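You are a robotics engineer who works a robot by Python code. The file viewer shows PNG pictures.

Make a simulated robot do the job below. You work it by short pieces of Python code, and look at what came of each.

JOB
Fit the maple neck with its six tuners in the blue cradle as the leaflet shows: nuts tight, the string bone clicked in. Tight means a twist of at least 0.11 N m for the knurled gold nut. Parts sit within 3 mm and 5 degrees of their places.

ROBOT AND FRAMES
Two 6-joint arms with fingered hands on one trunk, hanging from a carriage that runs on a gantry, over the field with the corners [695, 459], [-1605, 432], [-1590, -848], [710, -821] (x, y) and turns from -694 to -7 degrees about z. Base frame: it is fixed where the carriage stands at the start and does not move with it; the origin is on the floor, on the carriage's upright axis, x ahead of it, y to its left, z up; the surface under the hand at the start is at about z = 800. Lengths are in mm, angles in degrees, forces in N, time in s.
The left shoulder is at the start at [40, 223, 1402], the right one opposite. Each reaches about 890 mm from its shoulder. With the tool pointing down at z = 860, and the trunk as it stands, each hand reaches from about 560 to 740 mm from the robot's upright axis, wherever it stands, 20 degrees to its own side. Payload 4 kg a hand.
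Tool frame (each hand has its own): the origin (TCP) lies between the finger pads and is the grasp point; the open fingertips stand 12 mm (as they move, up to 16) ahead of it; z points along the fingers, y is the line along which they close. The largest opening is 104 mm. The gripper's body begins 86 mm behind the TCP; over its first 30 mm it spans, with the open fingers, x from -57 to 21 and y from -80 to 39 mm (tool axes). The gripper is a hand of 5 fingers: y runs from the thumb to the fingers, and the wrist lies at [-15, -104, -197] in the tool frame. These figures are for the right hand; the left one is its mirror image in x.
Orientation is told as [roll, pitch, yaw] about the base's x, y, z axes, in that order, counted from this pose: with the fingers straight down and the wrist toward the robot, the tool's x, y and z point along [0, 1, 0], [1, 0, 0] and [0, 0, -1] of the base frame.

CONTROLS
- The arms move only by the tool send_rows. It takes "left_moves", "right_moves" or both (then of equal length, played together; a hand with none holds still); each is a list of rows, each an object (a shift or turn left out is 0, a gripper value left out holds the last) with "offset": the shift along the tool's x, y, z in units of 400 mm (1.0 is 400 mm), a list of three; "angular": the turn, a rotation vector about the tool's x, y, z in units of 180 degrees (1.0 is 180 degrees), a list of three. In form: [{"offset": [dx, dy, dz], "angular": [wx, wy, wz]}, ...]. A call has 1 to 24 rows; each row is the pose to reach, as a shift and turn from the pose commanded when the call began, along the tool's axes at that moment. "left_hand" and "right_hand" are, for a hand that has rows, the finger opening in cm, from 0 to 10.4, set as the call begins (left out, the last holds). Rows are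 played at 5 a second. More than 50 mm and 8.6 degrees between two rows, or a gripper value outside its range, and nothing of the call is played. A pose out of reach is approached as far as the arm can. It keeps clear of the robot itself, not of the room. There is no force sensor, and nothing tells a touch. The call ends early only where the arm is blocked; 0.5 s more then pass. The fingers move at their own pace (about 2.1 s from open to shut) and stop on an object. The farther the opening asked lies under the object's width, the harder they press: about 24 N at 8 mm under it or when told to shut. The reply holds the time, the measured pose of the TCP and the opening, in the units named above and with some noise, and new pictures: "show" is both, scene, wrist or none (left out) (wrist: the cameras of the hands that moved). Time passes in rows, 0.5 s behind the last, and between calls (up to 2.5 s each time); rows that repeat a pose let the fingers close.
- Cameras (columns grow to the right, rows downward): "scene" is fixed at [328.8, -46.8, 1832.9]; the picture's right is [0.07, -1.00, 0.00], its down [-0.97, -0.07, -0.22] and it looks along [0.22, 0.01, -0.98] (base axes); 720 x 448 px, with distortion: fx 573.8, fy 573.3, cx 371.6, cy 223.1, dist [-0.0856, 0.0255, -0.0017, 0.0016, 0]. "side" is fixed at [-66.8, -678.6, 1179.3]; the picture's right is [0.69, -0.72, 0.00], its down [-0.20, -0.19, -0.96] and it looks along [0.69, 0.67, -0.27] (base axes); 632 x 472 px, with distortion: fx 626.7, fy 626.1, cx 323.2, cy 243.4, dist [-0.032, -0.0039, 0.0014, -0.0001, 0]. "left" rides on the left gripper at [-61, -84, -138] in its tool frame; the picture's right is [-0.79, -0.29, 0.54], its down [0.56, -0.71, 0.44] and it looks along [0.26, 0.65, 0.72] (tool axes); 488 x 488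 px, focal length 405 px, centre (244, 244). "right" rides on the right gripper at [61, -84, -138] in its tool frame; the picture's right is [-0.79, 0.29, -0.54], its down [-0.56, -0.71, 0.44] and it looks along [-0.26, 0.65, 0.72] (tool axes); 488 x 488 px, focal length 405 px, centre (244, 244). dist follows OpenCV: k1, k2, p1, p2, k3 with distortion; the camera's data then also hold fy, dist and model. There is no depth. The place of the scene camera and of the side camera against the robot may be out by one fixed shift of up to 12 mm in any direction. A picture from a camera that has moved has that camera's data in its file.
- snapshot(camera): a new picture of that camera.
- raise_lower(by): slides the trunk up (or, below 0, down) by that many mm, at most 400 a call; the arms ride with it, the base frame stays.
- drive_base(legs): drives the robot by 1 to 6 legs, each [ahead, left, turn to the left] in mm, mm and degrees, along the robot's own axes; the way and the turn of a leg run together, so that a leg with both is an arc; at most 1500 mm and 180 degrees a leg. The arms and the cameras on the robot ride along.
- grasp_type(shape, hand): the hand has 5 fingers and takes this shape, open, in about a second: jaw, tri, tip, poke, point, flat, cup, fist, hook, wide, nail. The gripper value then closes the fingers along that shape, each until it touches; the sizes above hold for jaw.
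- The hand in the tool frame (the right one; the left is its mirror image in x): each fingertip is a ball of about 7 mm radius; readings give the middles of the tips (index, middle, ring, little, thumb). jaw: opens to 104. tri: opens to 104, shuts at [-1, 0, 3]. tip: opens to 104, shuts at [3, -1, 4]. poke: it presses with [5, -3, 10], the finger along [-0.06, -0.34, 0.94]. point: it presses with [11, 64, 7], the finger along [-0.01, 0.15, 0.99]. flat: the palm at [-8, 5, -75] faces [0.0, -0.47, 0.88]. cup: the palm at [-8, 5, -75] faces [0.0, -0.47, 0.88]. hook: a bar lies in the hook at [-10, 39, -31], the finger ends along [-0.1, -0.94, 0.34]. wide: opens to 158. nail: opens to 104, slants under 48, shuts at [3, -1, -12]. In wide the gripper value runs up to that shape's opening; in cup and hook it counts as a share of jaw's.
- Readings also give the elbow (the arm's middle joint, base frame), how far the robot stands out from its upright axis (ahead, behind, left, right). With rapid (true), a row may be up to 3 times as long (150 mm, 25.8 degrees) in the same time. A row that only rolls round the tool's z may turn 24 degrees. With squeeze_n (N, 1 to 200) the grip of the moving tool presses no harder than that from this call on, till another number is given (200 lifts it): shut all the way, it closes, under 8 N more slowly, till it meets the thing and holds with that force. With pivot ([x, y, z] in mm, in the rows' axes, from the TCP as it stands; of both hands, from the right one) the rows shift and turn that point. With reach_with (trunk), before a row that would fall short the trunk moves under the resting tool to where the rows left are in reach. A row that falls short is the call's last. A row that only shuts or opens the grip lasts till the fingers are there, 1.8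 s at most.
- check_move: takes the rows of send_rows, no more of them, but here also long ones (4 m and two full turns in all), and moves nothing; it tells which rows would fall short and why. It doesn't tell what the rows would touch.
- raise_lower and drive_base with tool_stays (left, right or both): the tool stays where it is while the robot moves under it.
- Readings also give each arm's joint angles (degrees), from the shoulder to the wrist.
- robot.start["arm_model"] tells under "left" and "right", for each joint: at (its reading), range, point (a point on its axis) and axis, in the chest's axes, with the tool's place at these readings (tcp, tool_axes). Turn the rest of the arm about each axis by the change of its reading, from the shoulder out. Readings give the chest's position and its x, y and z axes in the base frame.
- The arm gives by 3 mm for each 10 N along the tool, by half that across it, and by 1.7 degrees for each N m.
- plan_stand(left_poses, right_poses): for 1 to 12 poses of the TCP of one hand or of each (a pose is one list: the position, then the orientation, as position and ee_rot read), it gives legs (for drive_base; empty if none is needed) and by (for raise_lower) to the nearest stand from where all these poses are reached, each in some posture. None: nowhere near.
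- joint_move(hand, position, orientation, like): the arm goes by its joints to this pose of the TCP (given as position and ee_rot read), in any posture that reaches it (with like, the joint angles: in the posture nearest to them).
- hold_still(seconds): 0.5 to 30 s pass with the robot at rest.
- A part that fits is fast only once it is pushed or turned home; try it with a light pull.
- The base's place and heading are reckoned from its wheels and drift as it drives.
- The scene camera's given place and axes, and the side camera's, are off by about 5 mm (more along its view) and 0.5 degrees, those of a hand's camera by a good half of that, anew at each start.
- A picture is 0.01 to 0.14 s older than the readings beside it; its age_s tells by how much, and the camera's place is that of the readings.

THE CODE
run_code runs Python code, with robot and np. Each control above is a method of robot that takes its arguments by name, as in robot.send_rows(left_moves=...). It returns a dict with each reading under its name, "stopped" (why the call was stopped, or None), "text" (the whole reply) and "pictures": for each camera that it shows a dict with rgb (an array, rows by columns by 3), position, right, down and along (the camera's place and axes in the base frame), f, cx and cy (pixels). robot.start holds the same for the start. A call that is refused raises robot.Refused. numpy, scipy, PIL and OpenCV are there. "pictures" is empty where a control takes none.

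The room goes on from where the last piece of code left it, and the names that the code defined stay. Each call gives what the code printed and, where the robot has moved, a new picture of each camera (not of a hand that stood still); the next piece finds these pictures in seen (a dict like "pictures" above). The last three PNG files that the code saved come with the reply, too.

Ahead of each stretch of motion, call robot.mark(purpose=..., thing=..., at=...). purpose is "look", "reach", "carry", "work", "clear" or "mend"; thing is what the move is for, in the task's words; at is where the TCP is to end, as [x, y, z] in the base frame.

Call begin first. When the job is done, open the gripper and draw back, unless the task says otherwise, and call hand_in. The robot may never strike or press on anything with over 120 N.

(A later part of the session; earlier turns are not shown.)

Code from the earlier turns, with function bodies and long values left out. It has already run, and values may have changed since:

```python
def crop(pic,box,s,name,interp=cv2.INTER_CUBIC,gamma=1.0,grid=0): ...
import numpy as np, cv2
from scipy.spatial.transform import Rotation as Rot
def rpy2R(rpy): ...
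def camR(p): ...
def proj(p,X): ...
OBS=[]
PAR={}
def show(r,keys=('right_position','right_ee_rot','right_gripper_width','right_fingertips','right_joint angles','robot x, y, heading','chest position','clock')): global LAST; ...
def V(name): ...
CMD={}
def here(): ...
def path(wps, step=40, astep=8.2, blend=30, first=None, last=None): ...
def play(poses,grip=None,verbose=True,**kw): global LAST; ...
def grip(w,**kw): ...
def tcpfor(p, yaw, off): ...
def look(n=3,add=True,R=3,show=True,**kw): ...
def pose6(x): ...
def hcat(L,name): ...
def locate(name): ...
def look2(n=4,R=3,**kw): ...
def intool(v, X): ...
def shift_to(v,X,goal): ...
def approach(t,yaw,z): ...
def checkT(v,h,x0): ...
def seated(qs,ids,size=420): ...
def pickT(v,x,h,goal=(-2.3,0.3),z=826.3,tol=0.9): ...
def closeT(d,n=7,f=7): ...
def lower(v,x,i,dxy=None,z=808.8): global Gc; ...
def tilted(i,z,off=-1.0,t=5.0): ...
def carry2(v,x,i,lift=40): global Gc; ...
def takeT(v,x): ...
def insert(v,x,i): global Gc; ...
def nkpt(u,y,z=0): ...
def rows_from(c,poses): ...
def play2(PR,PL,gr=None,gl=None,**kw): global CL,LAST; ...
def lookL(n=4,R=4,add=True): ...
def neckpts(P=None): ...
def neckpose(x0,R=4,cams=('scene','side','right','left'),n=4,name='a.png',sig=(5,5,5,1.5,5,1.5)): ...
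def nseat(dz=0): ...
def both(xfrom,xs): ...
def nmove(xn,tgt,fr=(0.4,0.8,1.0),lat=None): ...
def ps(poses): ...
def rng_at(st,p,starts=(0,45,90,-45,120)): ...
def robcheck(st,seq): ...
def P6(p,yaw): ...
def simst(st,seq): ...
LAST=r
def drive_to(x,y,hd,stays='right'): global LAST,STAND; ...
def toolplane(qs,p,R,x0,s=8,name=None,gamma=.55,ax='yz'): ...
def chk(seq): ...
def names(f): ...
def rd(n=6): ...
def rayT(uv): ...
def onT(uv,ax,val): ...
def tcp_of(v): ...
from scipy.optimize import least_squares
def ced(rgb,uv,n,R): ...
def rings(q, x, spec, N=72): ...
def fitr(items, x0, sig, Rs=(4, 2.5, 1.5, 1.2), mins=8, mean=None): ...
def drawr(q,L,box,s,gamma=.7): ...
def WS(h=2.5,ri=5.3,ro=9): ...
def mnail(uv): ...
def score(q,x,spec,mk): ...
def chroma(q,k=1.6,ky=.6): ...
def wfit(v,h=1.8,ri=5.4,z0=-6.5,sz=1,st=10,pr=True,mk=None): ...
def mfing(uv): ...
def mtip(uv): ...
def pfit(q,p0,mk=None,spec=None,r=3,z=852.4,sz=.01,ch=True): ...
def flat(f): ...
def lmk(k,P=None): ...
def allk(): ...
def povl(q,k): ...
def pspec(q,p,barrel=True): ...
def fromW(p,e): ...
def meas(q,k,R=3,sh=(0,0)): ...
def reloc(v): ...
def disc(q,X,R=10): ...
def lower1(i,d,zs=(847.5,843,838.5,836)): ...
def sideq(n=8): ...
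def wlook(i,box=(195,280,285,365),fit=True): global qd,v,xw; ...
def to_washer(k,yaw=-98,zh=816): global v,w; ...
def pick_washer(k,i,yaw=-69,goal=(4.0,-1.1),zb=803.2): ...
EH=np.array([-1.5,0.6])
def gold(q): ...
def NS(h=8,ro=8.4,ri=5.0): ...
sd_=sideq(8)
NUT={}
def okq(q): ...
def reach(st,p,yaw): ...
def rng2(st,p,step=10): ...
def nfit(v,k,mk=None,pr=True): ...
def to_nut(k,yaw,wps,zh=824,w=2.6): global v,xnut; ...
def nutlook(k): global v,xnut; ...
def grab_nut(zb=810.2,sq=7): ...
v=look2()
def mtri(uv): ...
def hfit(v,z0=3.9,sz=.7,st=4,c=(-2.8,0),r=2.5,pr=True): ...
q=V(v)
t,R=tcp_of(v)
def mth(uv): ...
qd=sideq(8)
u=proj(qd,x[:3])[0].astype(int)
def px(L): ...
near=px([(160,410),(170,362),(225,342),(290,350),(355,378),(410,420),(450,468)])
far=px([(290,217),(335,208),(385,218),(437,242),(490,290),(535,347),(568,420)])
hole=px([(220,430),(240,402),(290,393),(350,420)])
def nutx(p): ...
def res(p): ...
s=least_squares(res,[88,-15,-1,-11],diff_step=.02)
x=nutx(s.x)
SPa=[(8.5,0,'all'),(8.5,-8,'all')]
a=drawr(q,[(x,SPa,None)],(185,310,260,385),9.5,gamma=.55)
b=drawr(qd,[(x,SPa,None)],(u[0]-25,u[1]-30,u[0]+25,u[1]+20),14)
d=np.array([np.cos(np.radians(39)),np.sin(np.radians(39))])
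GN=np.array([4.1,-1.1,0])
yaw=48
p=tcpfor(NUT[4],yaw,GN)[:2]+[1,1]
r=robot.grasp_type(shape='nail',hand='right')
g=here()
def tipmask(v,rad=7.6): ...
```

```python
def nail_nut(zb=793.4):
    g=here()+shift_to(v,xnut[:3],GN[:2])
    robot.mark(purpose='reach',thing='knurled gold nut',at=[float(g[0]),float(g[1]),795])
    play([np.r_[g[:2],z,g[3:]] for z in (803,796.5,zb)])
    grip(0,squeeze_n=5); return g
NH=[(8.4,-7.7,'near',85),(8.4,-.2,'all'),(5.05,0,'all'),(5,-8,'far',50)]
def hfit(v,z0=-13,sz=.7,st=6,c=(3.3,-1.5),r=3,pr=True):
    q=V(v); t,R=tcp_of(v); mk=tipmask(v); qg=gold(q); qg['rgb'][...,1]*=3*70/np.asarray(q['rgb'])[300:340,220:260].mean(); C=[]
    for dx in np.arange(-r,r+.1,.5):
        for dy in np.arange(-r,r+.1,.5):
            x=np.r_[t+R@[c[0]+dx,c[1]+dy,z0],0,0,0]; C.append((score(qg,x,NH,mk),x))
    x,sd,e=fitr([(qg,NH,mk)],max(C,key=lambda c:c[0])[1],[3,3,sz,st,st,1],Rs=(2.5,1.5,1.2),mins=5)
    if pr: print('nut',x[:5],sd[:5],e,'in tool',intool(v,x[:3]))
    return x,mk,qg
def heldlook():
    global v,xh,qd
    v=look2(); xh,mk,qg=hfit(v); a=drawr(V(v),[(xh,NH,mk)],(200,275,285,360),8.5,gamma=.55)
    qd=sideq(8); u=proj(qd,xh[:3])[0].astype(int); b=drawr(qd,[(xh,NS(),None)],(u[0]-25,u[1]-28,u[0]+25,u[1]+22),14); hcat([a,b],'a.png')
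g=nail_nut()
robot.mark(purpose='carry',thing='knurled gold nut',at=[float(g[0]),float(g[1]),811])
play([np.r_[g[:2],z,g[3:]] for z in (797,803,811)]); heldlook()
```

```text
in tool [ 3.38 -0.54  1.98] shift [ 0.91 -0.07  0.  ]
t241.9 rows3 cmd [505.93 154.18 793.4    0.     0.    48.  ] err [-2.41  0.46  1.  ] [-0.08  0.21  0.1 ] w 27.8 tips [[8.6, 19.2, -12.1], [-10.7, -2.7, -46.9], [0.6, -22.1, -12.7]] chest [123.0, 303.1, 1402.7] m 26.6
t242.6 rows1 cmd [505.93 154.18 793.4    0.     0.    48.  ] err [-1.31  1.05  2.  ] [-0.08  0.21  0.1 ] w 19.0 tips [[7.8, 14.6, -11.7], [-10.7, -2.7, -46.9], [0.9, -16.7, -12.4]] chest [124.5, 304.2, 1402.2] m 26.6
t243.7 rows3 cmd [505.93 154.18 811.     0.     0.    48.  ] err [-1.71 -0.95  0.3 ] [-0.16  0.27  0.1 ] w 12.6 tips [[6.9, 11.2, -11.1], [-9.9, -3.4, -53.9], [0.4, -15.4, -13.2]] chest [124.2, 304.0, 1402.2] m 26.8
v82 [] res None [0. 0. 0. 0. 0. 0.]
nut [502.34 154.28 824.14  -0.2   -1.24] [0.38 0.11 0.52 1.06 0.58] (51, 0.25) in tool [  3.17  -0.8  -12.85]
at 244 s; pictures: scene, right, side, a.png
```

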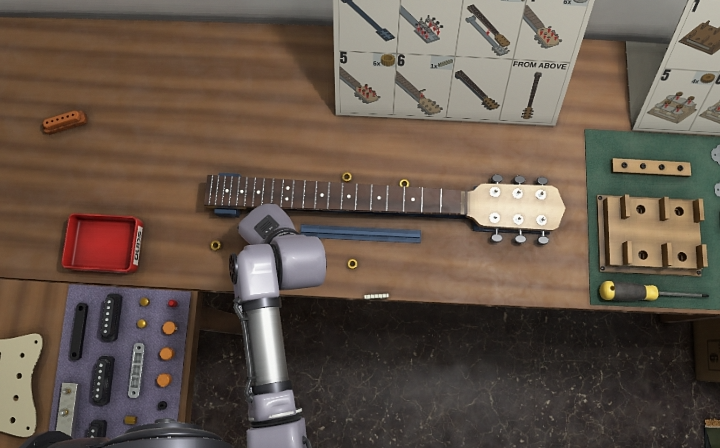

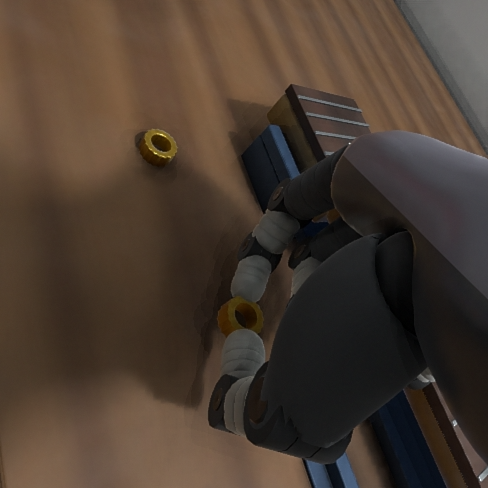

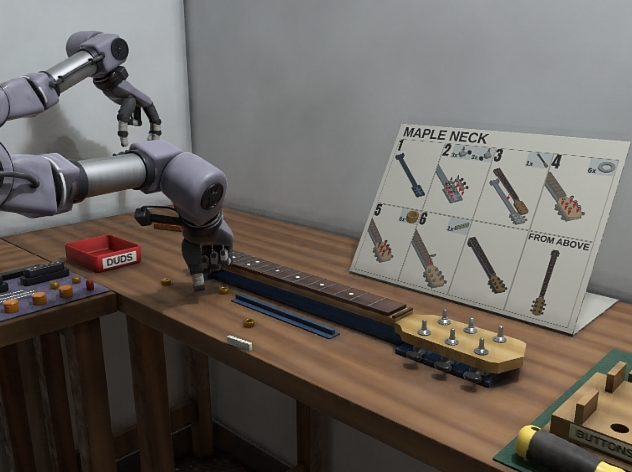

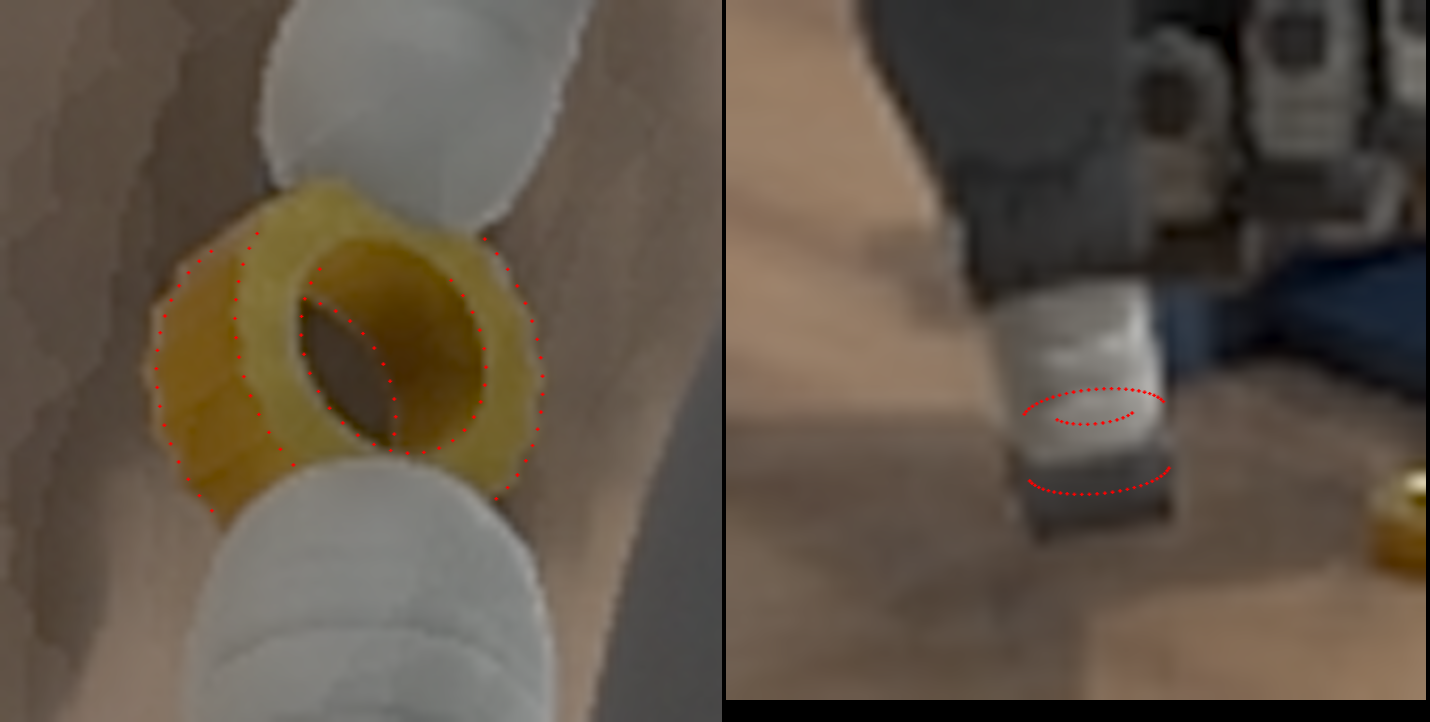

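```python
def nlook(i,fit=True):
    global v,qd,xh
    v=look(4,R=4,show=False,sig=(.7,.1)); locate(v); q=V(v)
    os=[o for o in OBS if o[0]==v]; print(v,[o[1] for o in os],'res',np.round(np.abs(proj(q,[lmk(o[1]) for o in os])-[o[2] for o in os]).max(),2) if os else None,PAR['n_'+v],'tcp-cmd',tcp_of(v)[0]-CMD['p'])
    X=lmk('q%d'%i); PP=(np.r_[X,0,0,0],[('side',3,-1.3,-12),(2,0,'all'),(9,-16.5,'near')],None); qd=sideq()
    xh,mk,qg=hfit(v); print('hand only: post-nut',X-xh[:3])
    SS=[(8.4,-.3,'far',55),(8.4,-7.7,'near',60)]
    xh,sd,e=fitr([(qg,NH,mk),(gold(qd),SS,None)],xh,[3,3,1.5,5,5,1],Rs=(2,1.5,1.2),mins=5); print('both: post-nut',X-xh[:3],xh[3:5],e)
    u=proj(qd,X-[0,0,5])[0].astype(int); bx=(u[0]-22,u[1]-20,u[0]+22,u[1]+20)
    a=drawr(q,[PP,(xh,NH,mk)],(190,275,290,365),7.5); b=drawr(dict(qd,rgb=np.clip((qd['rgb']-20)*1.5,0,255)),[(xh,SS,None),(PP[0],[('side',3,-1.3,-6),(2.5,-.15,'far'),('side',5,-14.2,-16)],None)],bx,17,gamma=.8); hcat([a,b],'a.png')
def carry_nut(i,yaw,wps,off=None):
    off=intool(v,xh[:3]) if off is None else off
    p=tcpfor(lmk('q%d'%i),yaw,np.r_[off[:2],0])[:2]-EH
    P=list(path(wps+[np.r_[p,868,0,0,yaw],np.r_[p,851,0,0,yaw]],blend=18,first=10,last=6)); t=chk(P[:24]); print(len(P),t)
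    if 'every row' not in t: return
    robot.mark(purpose='carry',thing='knurled gold nut',at=[float(p[0]),float(p[1]),851])
    play(P); nlook(i)
EH=np.array([-1.3,0.4]); g=here()
carry_nut(5,-69,[np.r_[g[:2]-[0,5],850,g[3:]],np.r_[510,90,866,0,0,30]])
```

```text
20 every row is in reach
t248.0 rows20 cmd [ 570.98 -336.07  851.      0.      0.    -69.  ] err [-1.71  0.19  1.9 ] [-0.04  0.09  0.2 ] w 12.5 tips [[6.9, 11.2, -11.1], [-10.5, -4.2, -56.6], [0.4, -15.4, -13.2]] chest [124.2, 304.1, 1402.2] m 25.3
v83 ['q1', 'q2', 'q4'] res 0.66 [ 0.83 -0.33 -0.71  0.03 -0.19 -0.26] tcp-cmd [-1.42  0.81  0.34]
nut [ 572.38 -333.57  863.96   -1.4    -1.21] [0.12 0.37 0.5  0.57 0.8 ] (54, 0.27) in tool [  3.26  -0.55 -12.62]
hand only: post-nut [ -0.03  -0.22 -11.65]
both: post-nut [ -0.35  -0.62 -12.26] [-1.31  1.24] (76, 0.32)
at 248 s; pictures: scene, right, side, a.png
```

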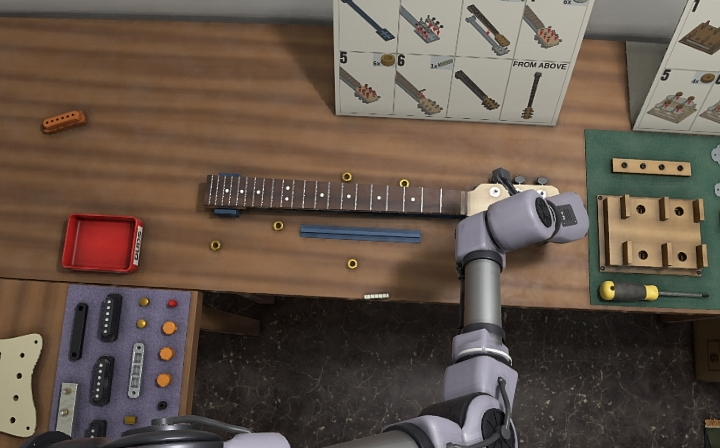

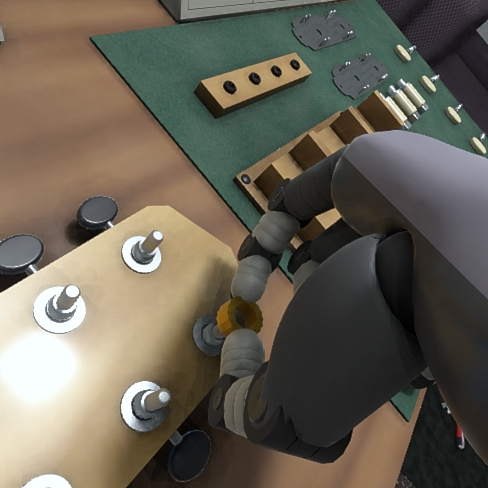

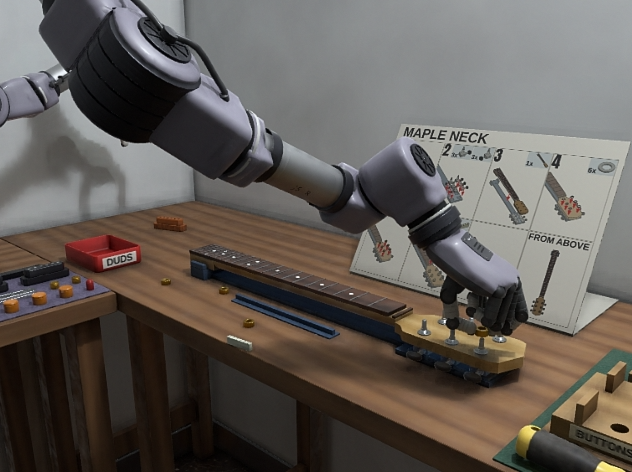

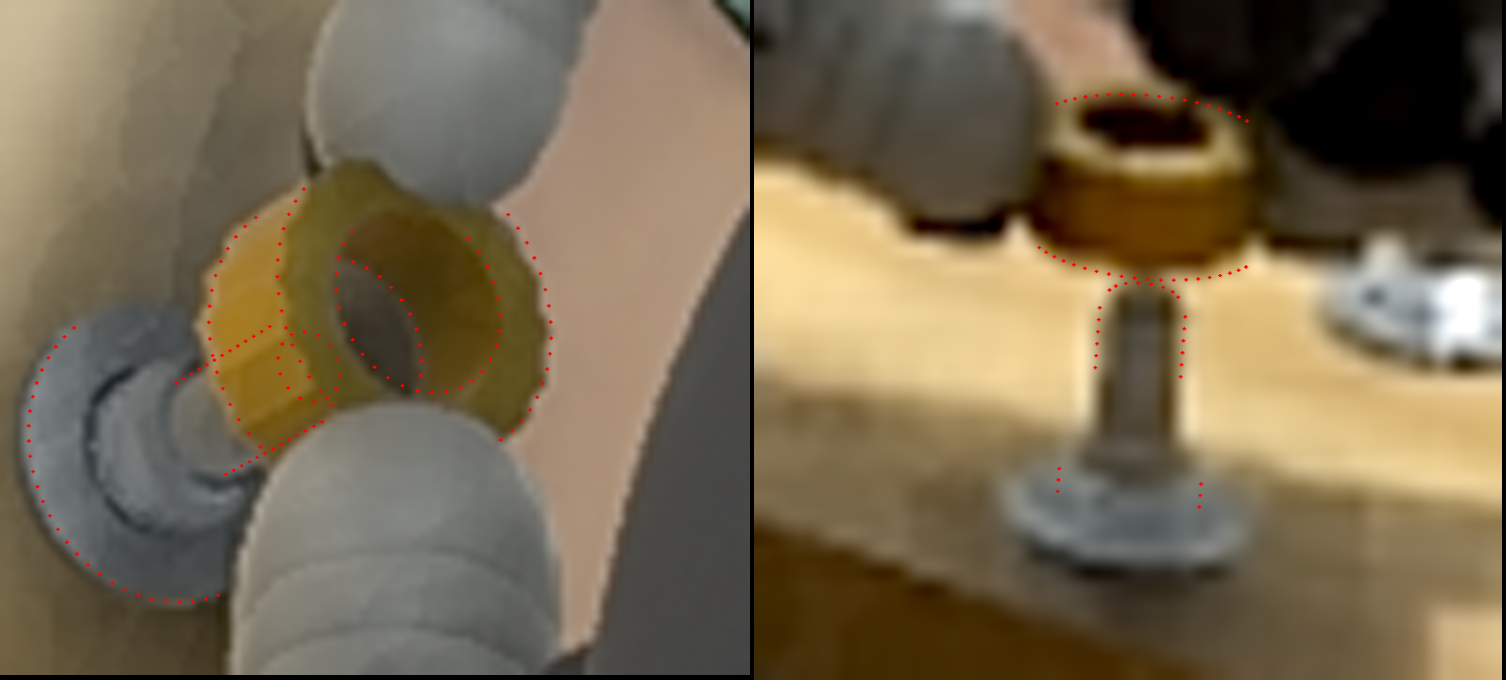

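```python
def lower_nut(i,d,zs=(847,842,837.5,835,833.3)):
    g=here(); g[:2]+=d
    robot.mark(purpose='carry',thing='knurled gold nut',at=[float(g[0]),float(g[1]),float(zs[-1])])
    play([np.r_[g[:2],z,g[3:]] for z in zs]); nlook(i)
lower_nut(5,[.1,.2])
```

```text
t249.7 rows5 cmd [ 571.08 -335.87  833.3     0.      0.    -69.  ] err [-0.71 -0.71  1.  ] [-0.19 -0.07  0.3 ] w 11.9 tips [[6.9, 11.2, -11.1], [-10.5, -4.2, -56.6], [0.2, -15.8, -13.3]] chest [124.3, 303.8, 1402.2] m 53.6
v84 ['q1', 'q2', 'q4'] res 0.5 [-0.03  0.32  1.25  0.12 -0.08 -0.1 ] tcp-cmd [-1.07  0.67  0.91]
nut [ 571.27 -334.56  846.84    1.45   -0.58] [0.14 0.44 0.59 0.65 0.82] (31, 0.25) in tool [  1.45  -0.13 -12.63]
hand only: post-nut [1.08 0.77 5.47]
both: post-nut [1.24 1.17 5.99] [ 1.23 -0.49] (44, 0.23)
at 250 s; pictures: scene, right, side, a.png
```

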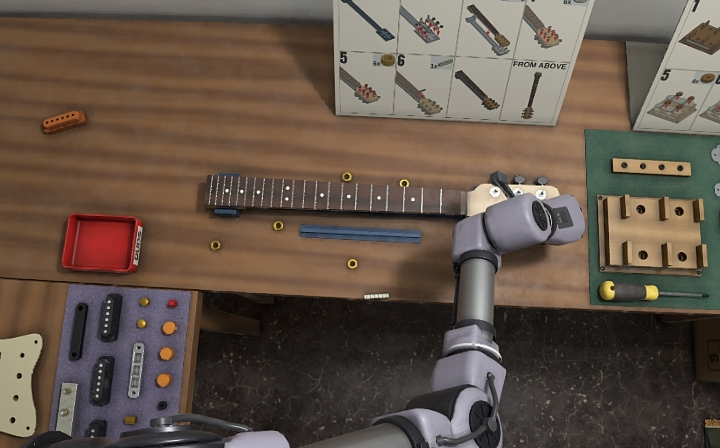

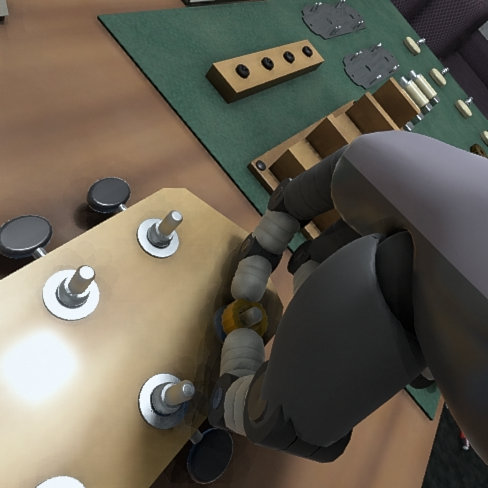

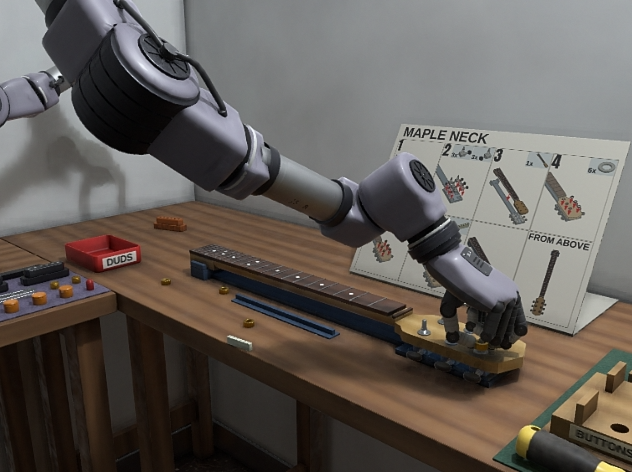

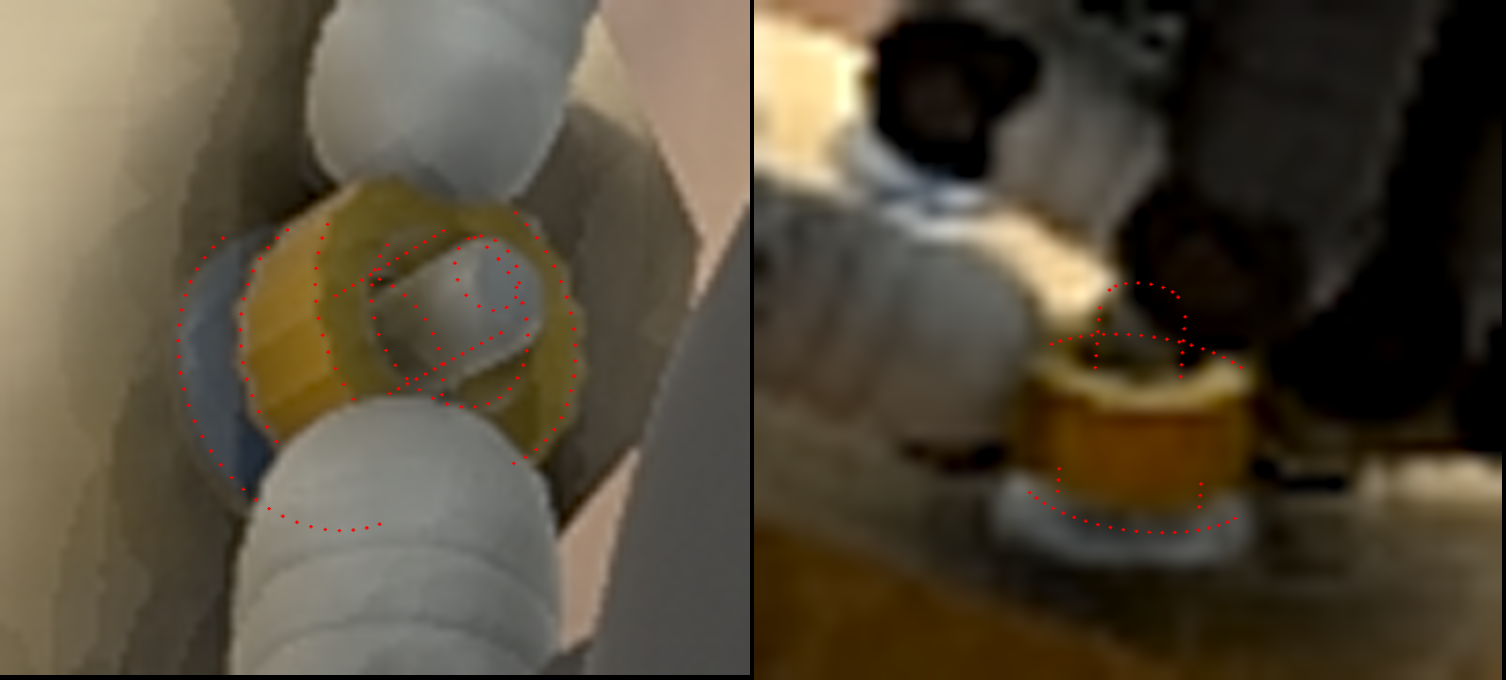

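```python
hcat([crop(V('v82'),(225,75,345,225),5,None,gamma=.55,grid=10),crop(sd_,(180,235,240,290),13,None,gamma=.6,grid=10)],'a.png')
for nm in ('v74','v80','v81','v82'):
    q=gold(V(nm)); x,sd,e=fitr([(q,NS(),None)],np.r_[NUT[5][:2],808,0,0,0],[3,3,.01,.01,.01,1],Rs=(5,4,2.5,1.5)); print(nm,x[:2],e)
for yw in (90,105,115,125): print(yw,chk([np.r_[560,-250,875,0,0,-40],np.r_[520,60,868,0,0,50],np.r_[501,250,850,0,0,yw],np.r_[501,250,793,0,0,yw]])[:150])
```

```text
v74 [497.14 248.46] (43, 0.28)
v80 [496.34 248.04] (48, 0.42)
v81 [496.56 248.75] (38, 0.36)
v82 [498.52 248.88] (46, 0.3)
90 every row is in reach
105 every row is in reach
115 right hand would fall short: row 3 (row 3: the arm would meet the robot's body; short by 146.0 mm and 225.0 degrees; another posture of the arm reache
125 right hand would fall short: row 3 (row 3: the arm would meet the robot's body; short by 145.0 mm and 217.0 degrees; another posture of the arm reache
at 250 s; pictures: scene, side, a.png
```

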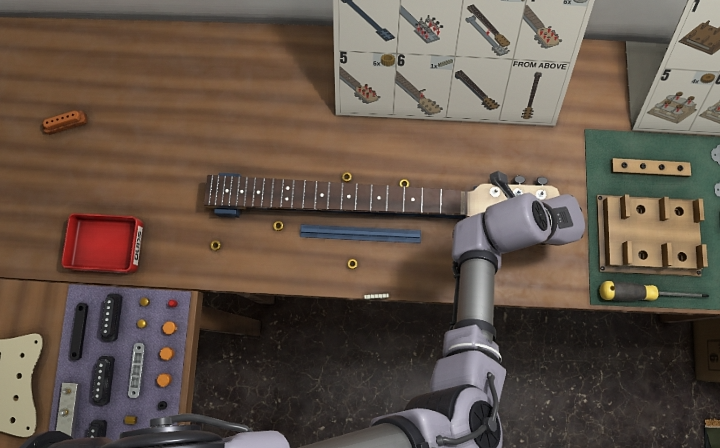

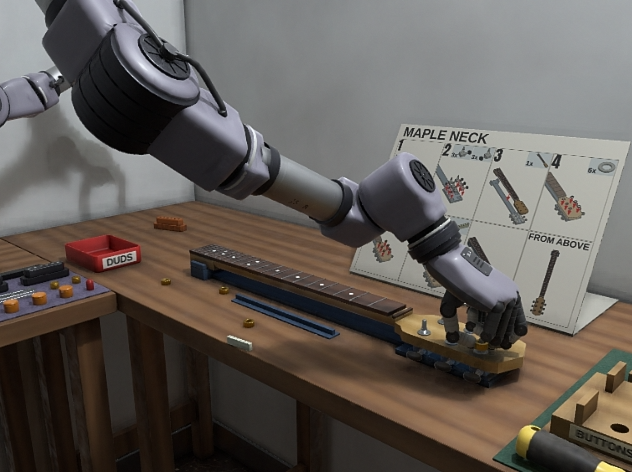

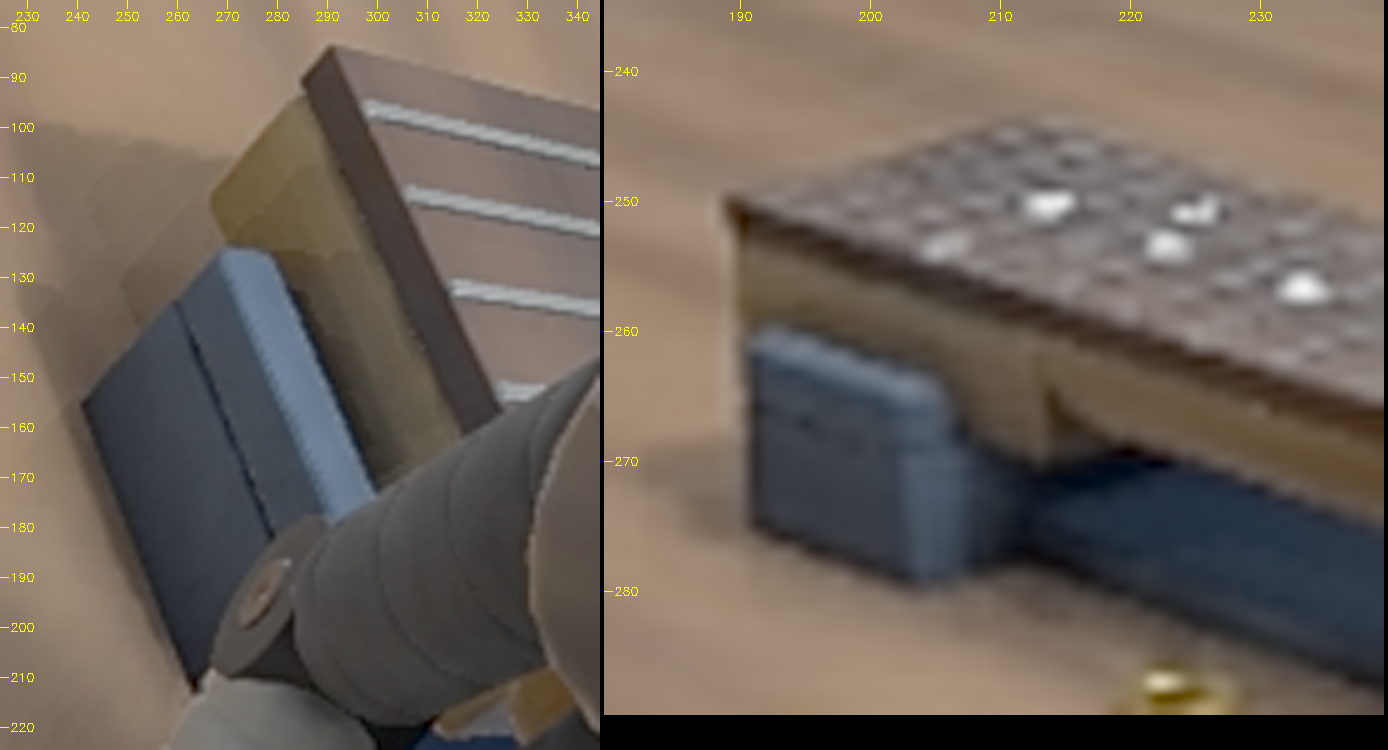

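```python
NUT[5]=np.array([497.1,248.6,808]); EP=np.array([-1.3,0.])
def headpic():
    qd=sideq(6); u=proj(qd,[596,-291,838])[0].astype(int); return crop(qd,(u[0]-60,u[1]-35,u[0]+60,u[1]+30),12,'b.png',gamma=.8)
def to_nut(k,yaw,wps,zh=811,w=2.7,rp=(0,0),top=850):
    g=here(); R_=rpy2R([rp[0],rp[1],yaw]); p=NUT[k]-R_@np.r_[GN[:2],-13]; p[:2]-=EP
    P=list(path([np.r_[g[:2],874,g[3:]]]+wps+[np.r_[p[:2],top,rp,yaw],np.r_[p[:2],zh,rp,yaw]],blend=20,first=10,last=8)); t=chk(P[:24]); print(len(P),t)
    if 'every row' not in t: return
    robot.mark(purpose='clear',thing='knurled gold nut',at=[float(g[0]),float(g[1]),870])
    grip(w)
    robot.mark(purpose='reach',thing='knurled gold nut',at=[float(p[0]),float(p[1]),zh])
    play(P); nutlook(k); headpic()
to_nut(5,90,[np.r_[520,100,868,0,0,50]])
```

```text
25 every row is in reach
t251.2 rows1 cmd [ 571.08 -335.87  833.3     0.      0.    -69.  ] err [-1.61  0.09 -0.7 ] [-0.19 -0.07 -0.  ] w 28.3 tips [[7.5, 19.6, -11.9], [-9.7, -4.3, -48.1], [0.1, -22.3, -12.7]] chest [124.2, 304.0, 1402.2] m 55.8
t257.5 rows25 cmd [502.5 249.7 811.    0.    0.   90. ] err [-0.51  1.84  1.  ] [-0.1  0.   0. ] w 28.4 tips [[7.5, 19.6, -11.9], [-9.7, -4.3, -48.1], [0.1, -22.3, -12.7]] chest [124.2, 304.0, 1402.2] m 16.2
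v85 ['e0'] res 0.01 [-0.27  0.35 -0.18  0.01  0.02  0.03]
nut [498.44 249.28 808.  ] [0.07 0.07] (41, 0.36) in tool [ 4.76 -2.83  1.53]
tcp-cmd [ 0.71  2.41 -1.47]
at 257 s; pictures: scene, right, side, a.png, b.png
```

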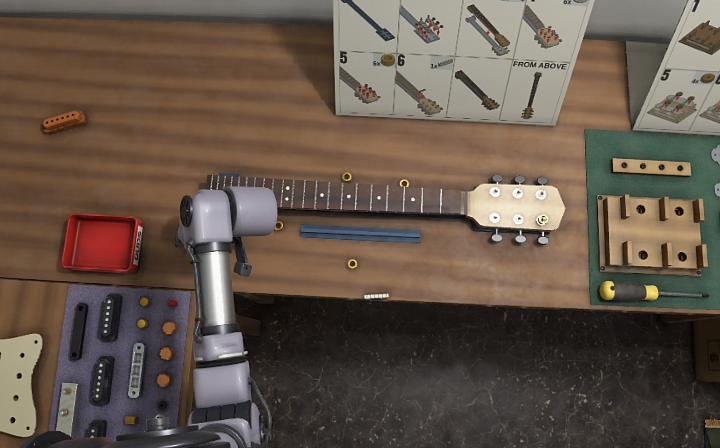

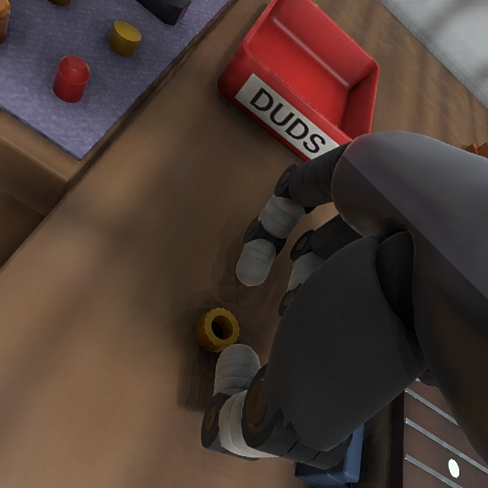

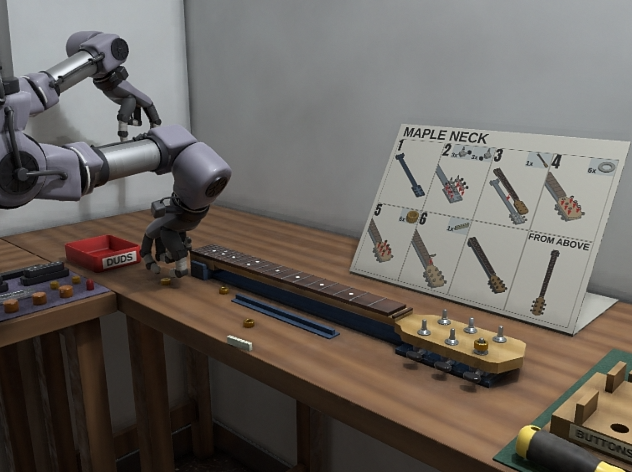

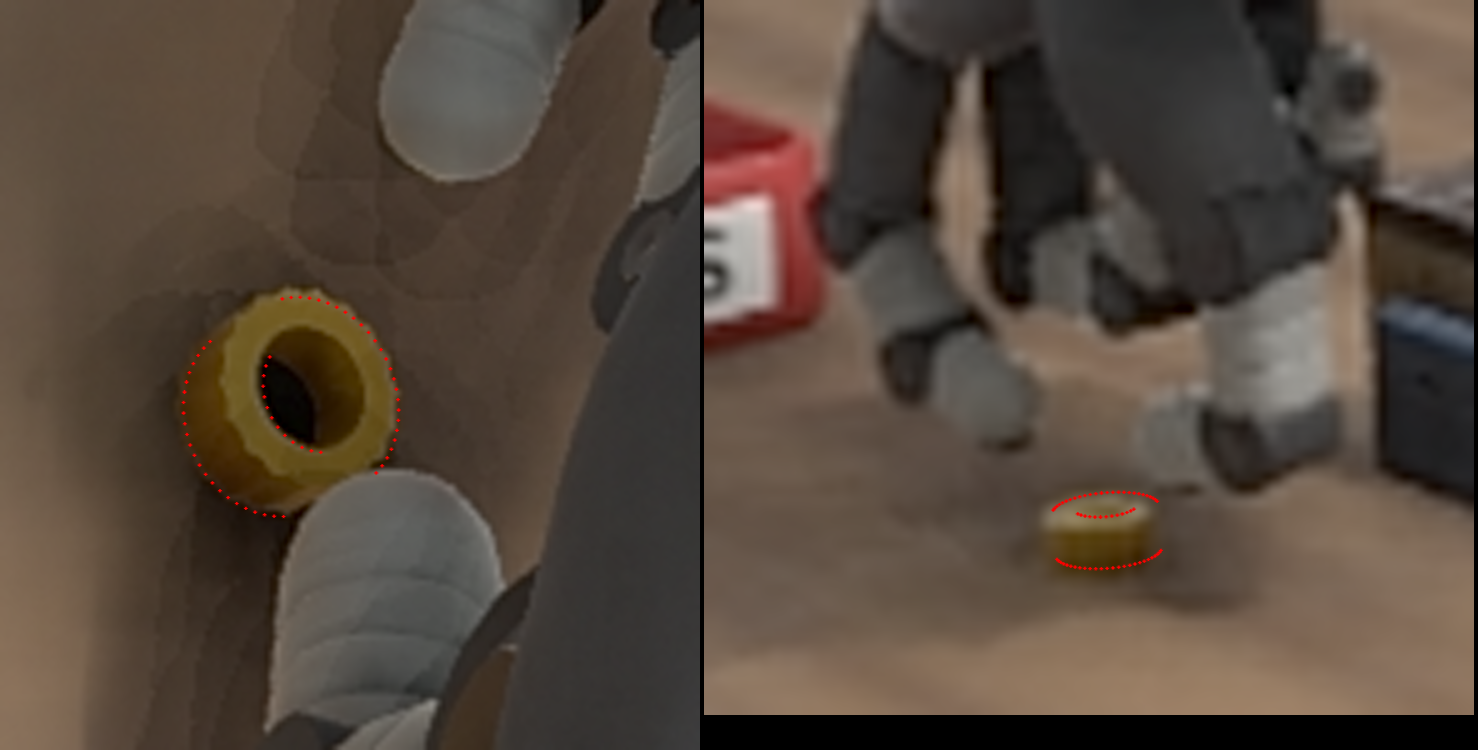

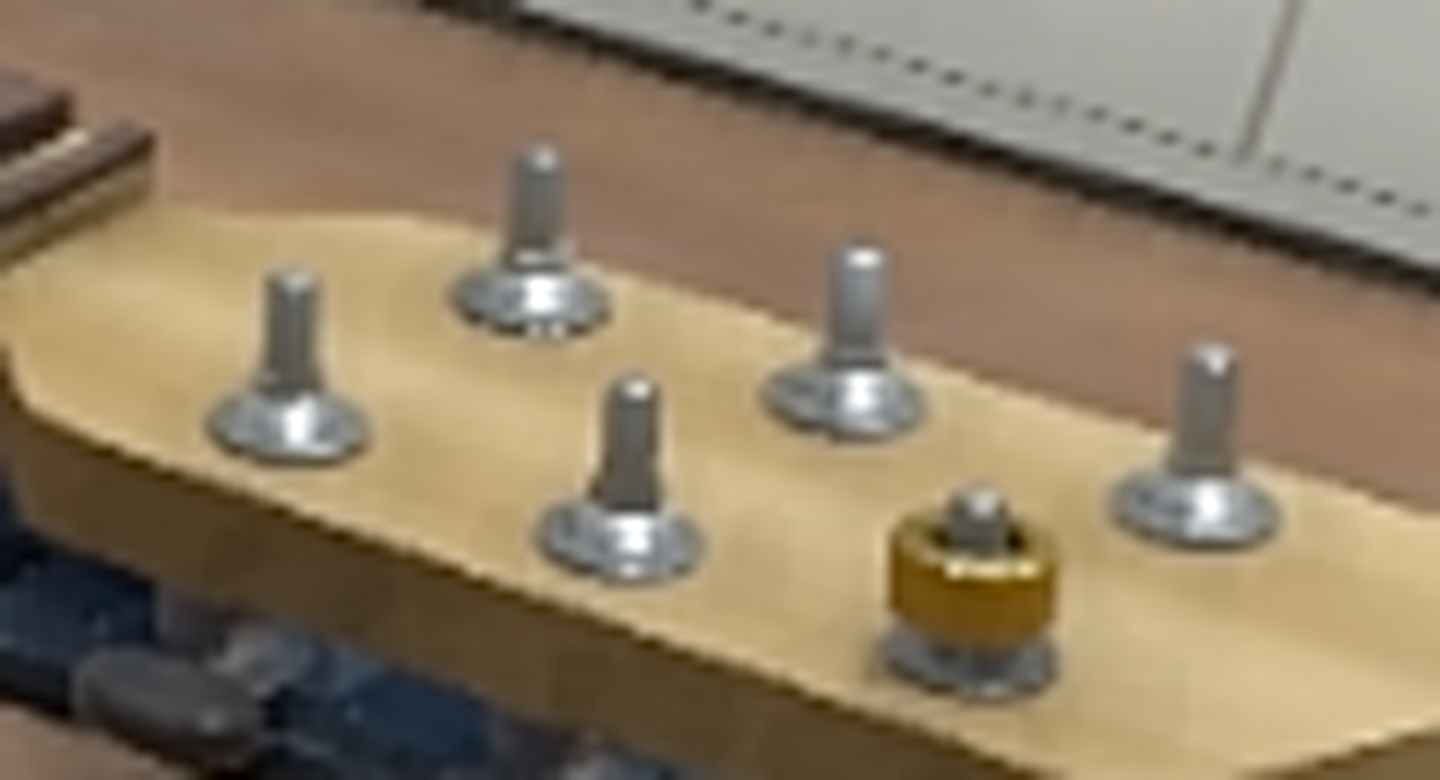

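```python
def carry_nut(i,yaw,wps,off=None,rp=(0,0)):
    off=intool(v,xh[:3]) if off is None else off
    p=tcpfor(lmk('q%d'%i),yaw,np.r_[off[:2],0])[:2]-EH
    for stp,ast in ((40,8.2),(46,8.4),(49,8.5)):
        P=list(path(wps+[np.r_[p,868,0,0,yaw],np.r_[p,851,0,0,yaw]],step=stp,astep=ast,blend=18,first=12,last=7))
        if len(P)<=24: break
    t=chk(P[:24]); print(len(P),t)
    if 'every row' not in t: return
    robot.mark(purpose='carry',thing='knurled gold nut',at=[float(p[0]),float(p[1]),851])
    play(P); nlook(i)
def pick_nut():
    g=nail_nut()
    robot.mark(purpose='carry',thing='knurled gold nut',at=[float(g[0]),float(g[1]),811])
    play([np.r_[g[:2],z,g[3:]] for z in (797,803,811)]); heldlook()
    T=np.array(LAST['right_fingertips']); dd=np.linalg.norm(T[0]-T[4]); print('tips apart',dd)
    return 25.5<dd<30 and np.abs(xh[3:5]).max()<6
if pick_nut():
    g=here(); EH=np.array([-1.7,0.3]); carry_nut(2,-60,[np.r_[g[:2]-[0,10],850,0,0,88],np.r_[512,150,868,0,0,62]])
```

```text
in tool [ 4.76 -2.83  1.53] shift [-0.66 -1.73  0.  ]
t258.5 rows3 cmd [501.84 247.97 793.4    0.     0.    90.  ] err [-0.05  0.47  0.1 ] [0. 0. 0.] w 28.9 tips [[7.5, 19.6, -11.9], [-9.7, -4.3, -48.1], [-0.3, -21.8, -14.2]] chest [124.2, 304.0, 1402.3] m 17.1
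t259.2 rows1 cmd [501.84 247.97 793.4    0.     0.    90.  ] err [0.35 0.57 0.1 ] [-0.1  0.   0. ] w 19.5 tips [[6.4, 13.6, -12.1], [-9.7, -4.3, -48.1], [1.5, -17.9, -14.1]] chest [124.3, 304.0, 1402.2] m 17.3
t260.3 rows3 cmd [501.84 247.97 811.     0.     0.    90.  ] err [-1.85 -0.13 -0.3 ] [-0.1  0.  -0.1] w 11.7 tips [[7.2, 10.8, -12.3], [-10.3, -3.8, -54.4], [0.4, -15.0, -13.6]] chest [124.2, 304.0, 1402.2] m 16.9
v86 [] res None [0. 0. 0. 0. 0. 0.]
nut [496.63 247.92 823.3   -0.98   0.69] [0.23 0.36 0.54 0.72 0.69] (50, 0.24) in tool [  3.27  -0.52 -12.58]
tips apart 26.7127310471992
24 every row is in reach
t266.3 rows24 cmd [ 619.28 -336.18  851.      0.      0.    -60.  ] err [-1.6  -0.78  3.4 ] [-0.22 -0.01  0.1 ] w 12.2 tips [[6.2, 9.6, -11.4], [-9.8, -2.5, -56.7], [1.5, -15.9, -12.5]] chest [124.2, 303.9, 1402.2] m 17.1
v87 ['q0', 'q1'] res 0.12 [ 0.07  0.39  0.95 -0.01 -0.   -0.12] tcp-cmd [-1.24 -0.37  2.56]
nut [ 620.48 -333.75  866.     -1.76    0.42] [0.08 0.37 0.49 0.62 0.85] (50, 0.19) in tool [  3.49  -1.18 -12.45]
hand only: post-nut [ -0.33  -0.05 -13.69]
both: post-nut [ -0.35   0.02 -13.55] [-2.63  1.56] (73, 0.2)
at 266 s; pictures: scene, right, side, a.png
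```

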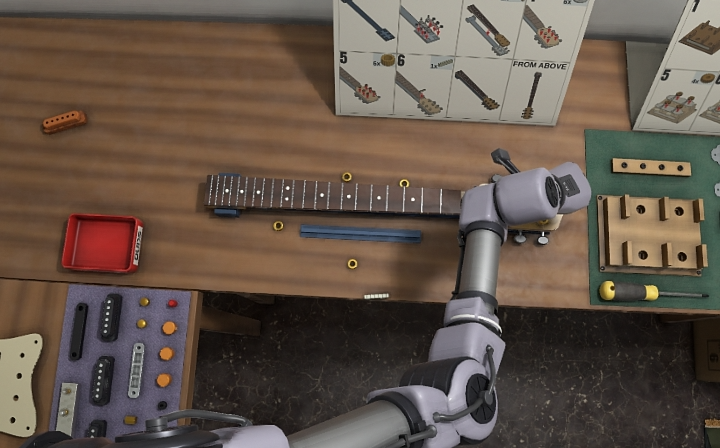

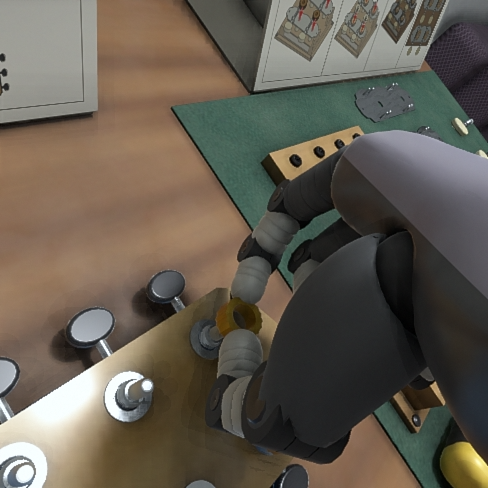

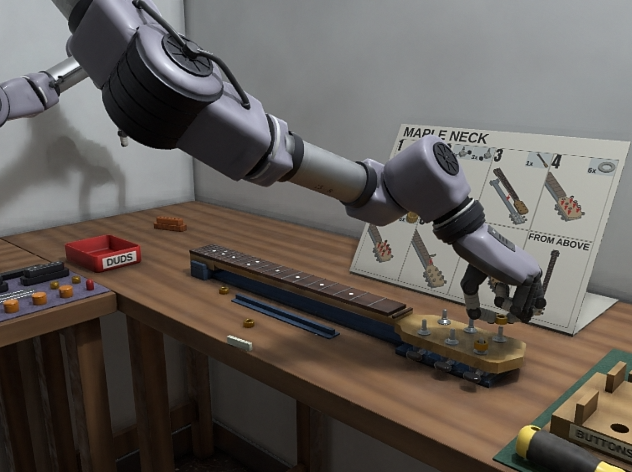

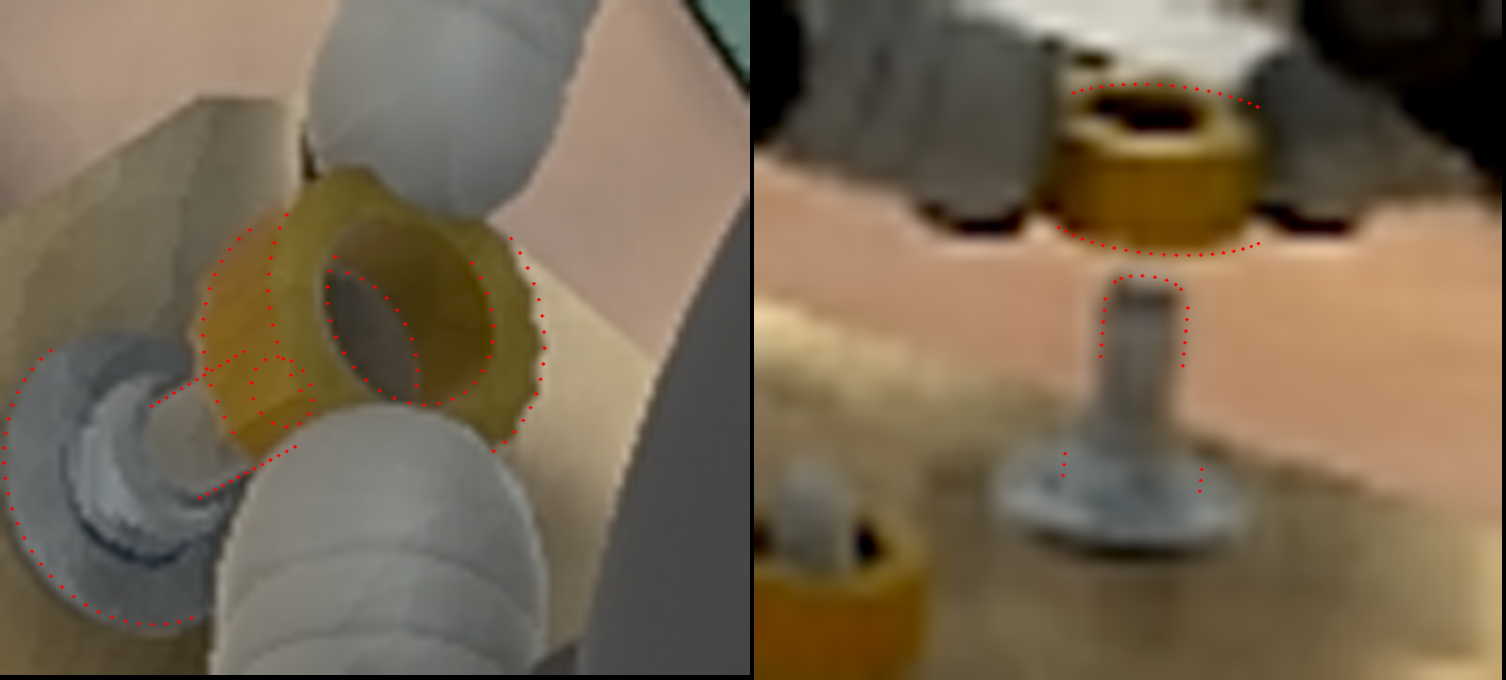

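```python
ZN=(847,842,837.5,835,834)
lower_nut(2,[0,.3],ZN)
for k,yw in ((1,80),(0,84),(2,-80),(2,-40),(2,40)):
    print(k,yw,chk([np.r_[600,-300,875,0,0,-50],np.r_[NUT[k][:2],865,0,0,yw],np.r_[NUT[k][:2],793,0,0,yw]])[:150])
```

```text
t267.7 rows5 cmd [ 619.28 -335.88  834.      0.      0.    -60.  ] err [-2.5   0.12  1.5 ] [-0.04 -0.14  0.  ] w 12.1 tips [[7.0, 11.3, -11.9], [-9.8, -2.5, -56.7], [0.1, -16.0, -13.4]] chest [124.3, 303.9, 1402.2] m 53.5
v88 ['q0', 'q1'] res 0.14 [ 0.68 -0.57  0.11 -0.04 -0.03 -0.17] tcp-cmd [-1.62 -0.57  2.1 ]
nut [ 620.4  -333.78  848.31    0.91    2.48] [0.08 0.42 0.55 0.77 1.16] (36, 0.3) in tool [  3.7   -0.93 -12.21]
hand only: post-nut [-0.25 -0.02  4.  ]
both: post-nut [-0.17  0.33  4.49] [2.7  5.92] (63, 0.17)
1 80 every row is in reach
0 84 every row is in reach
2 -80 every row is in reach
2 -40 every row is in reach
2 40 every row is in reach
at 268 s; pictures: scene, right, side, a.png
```

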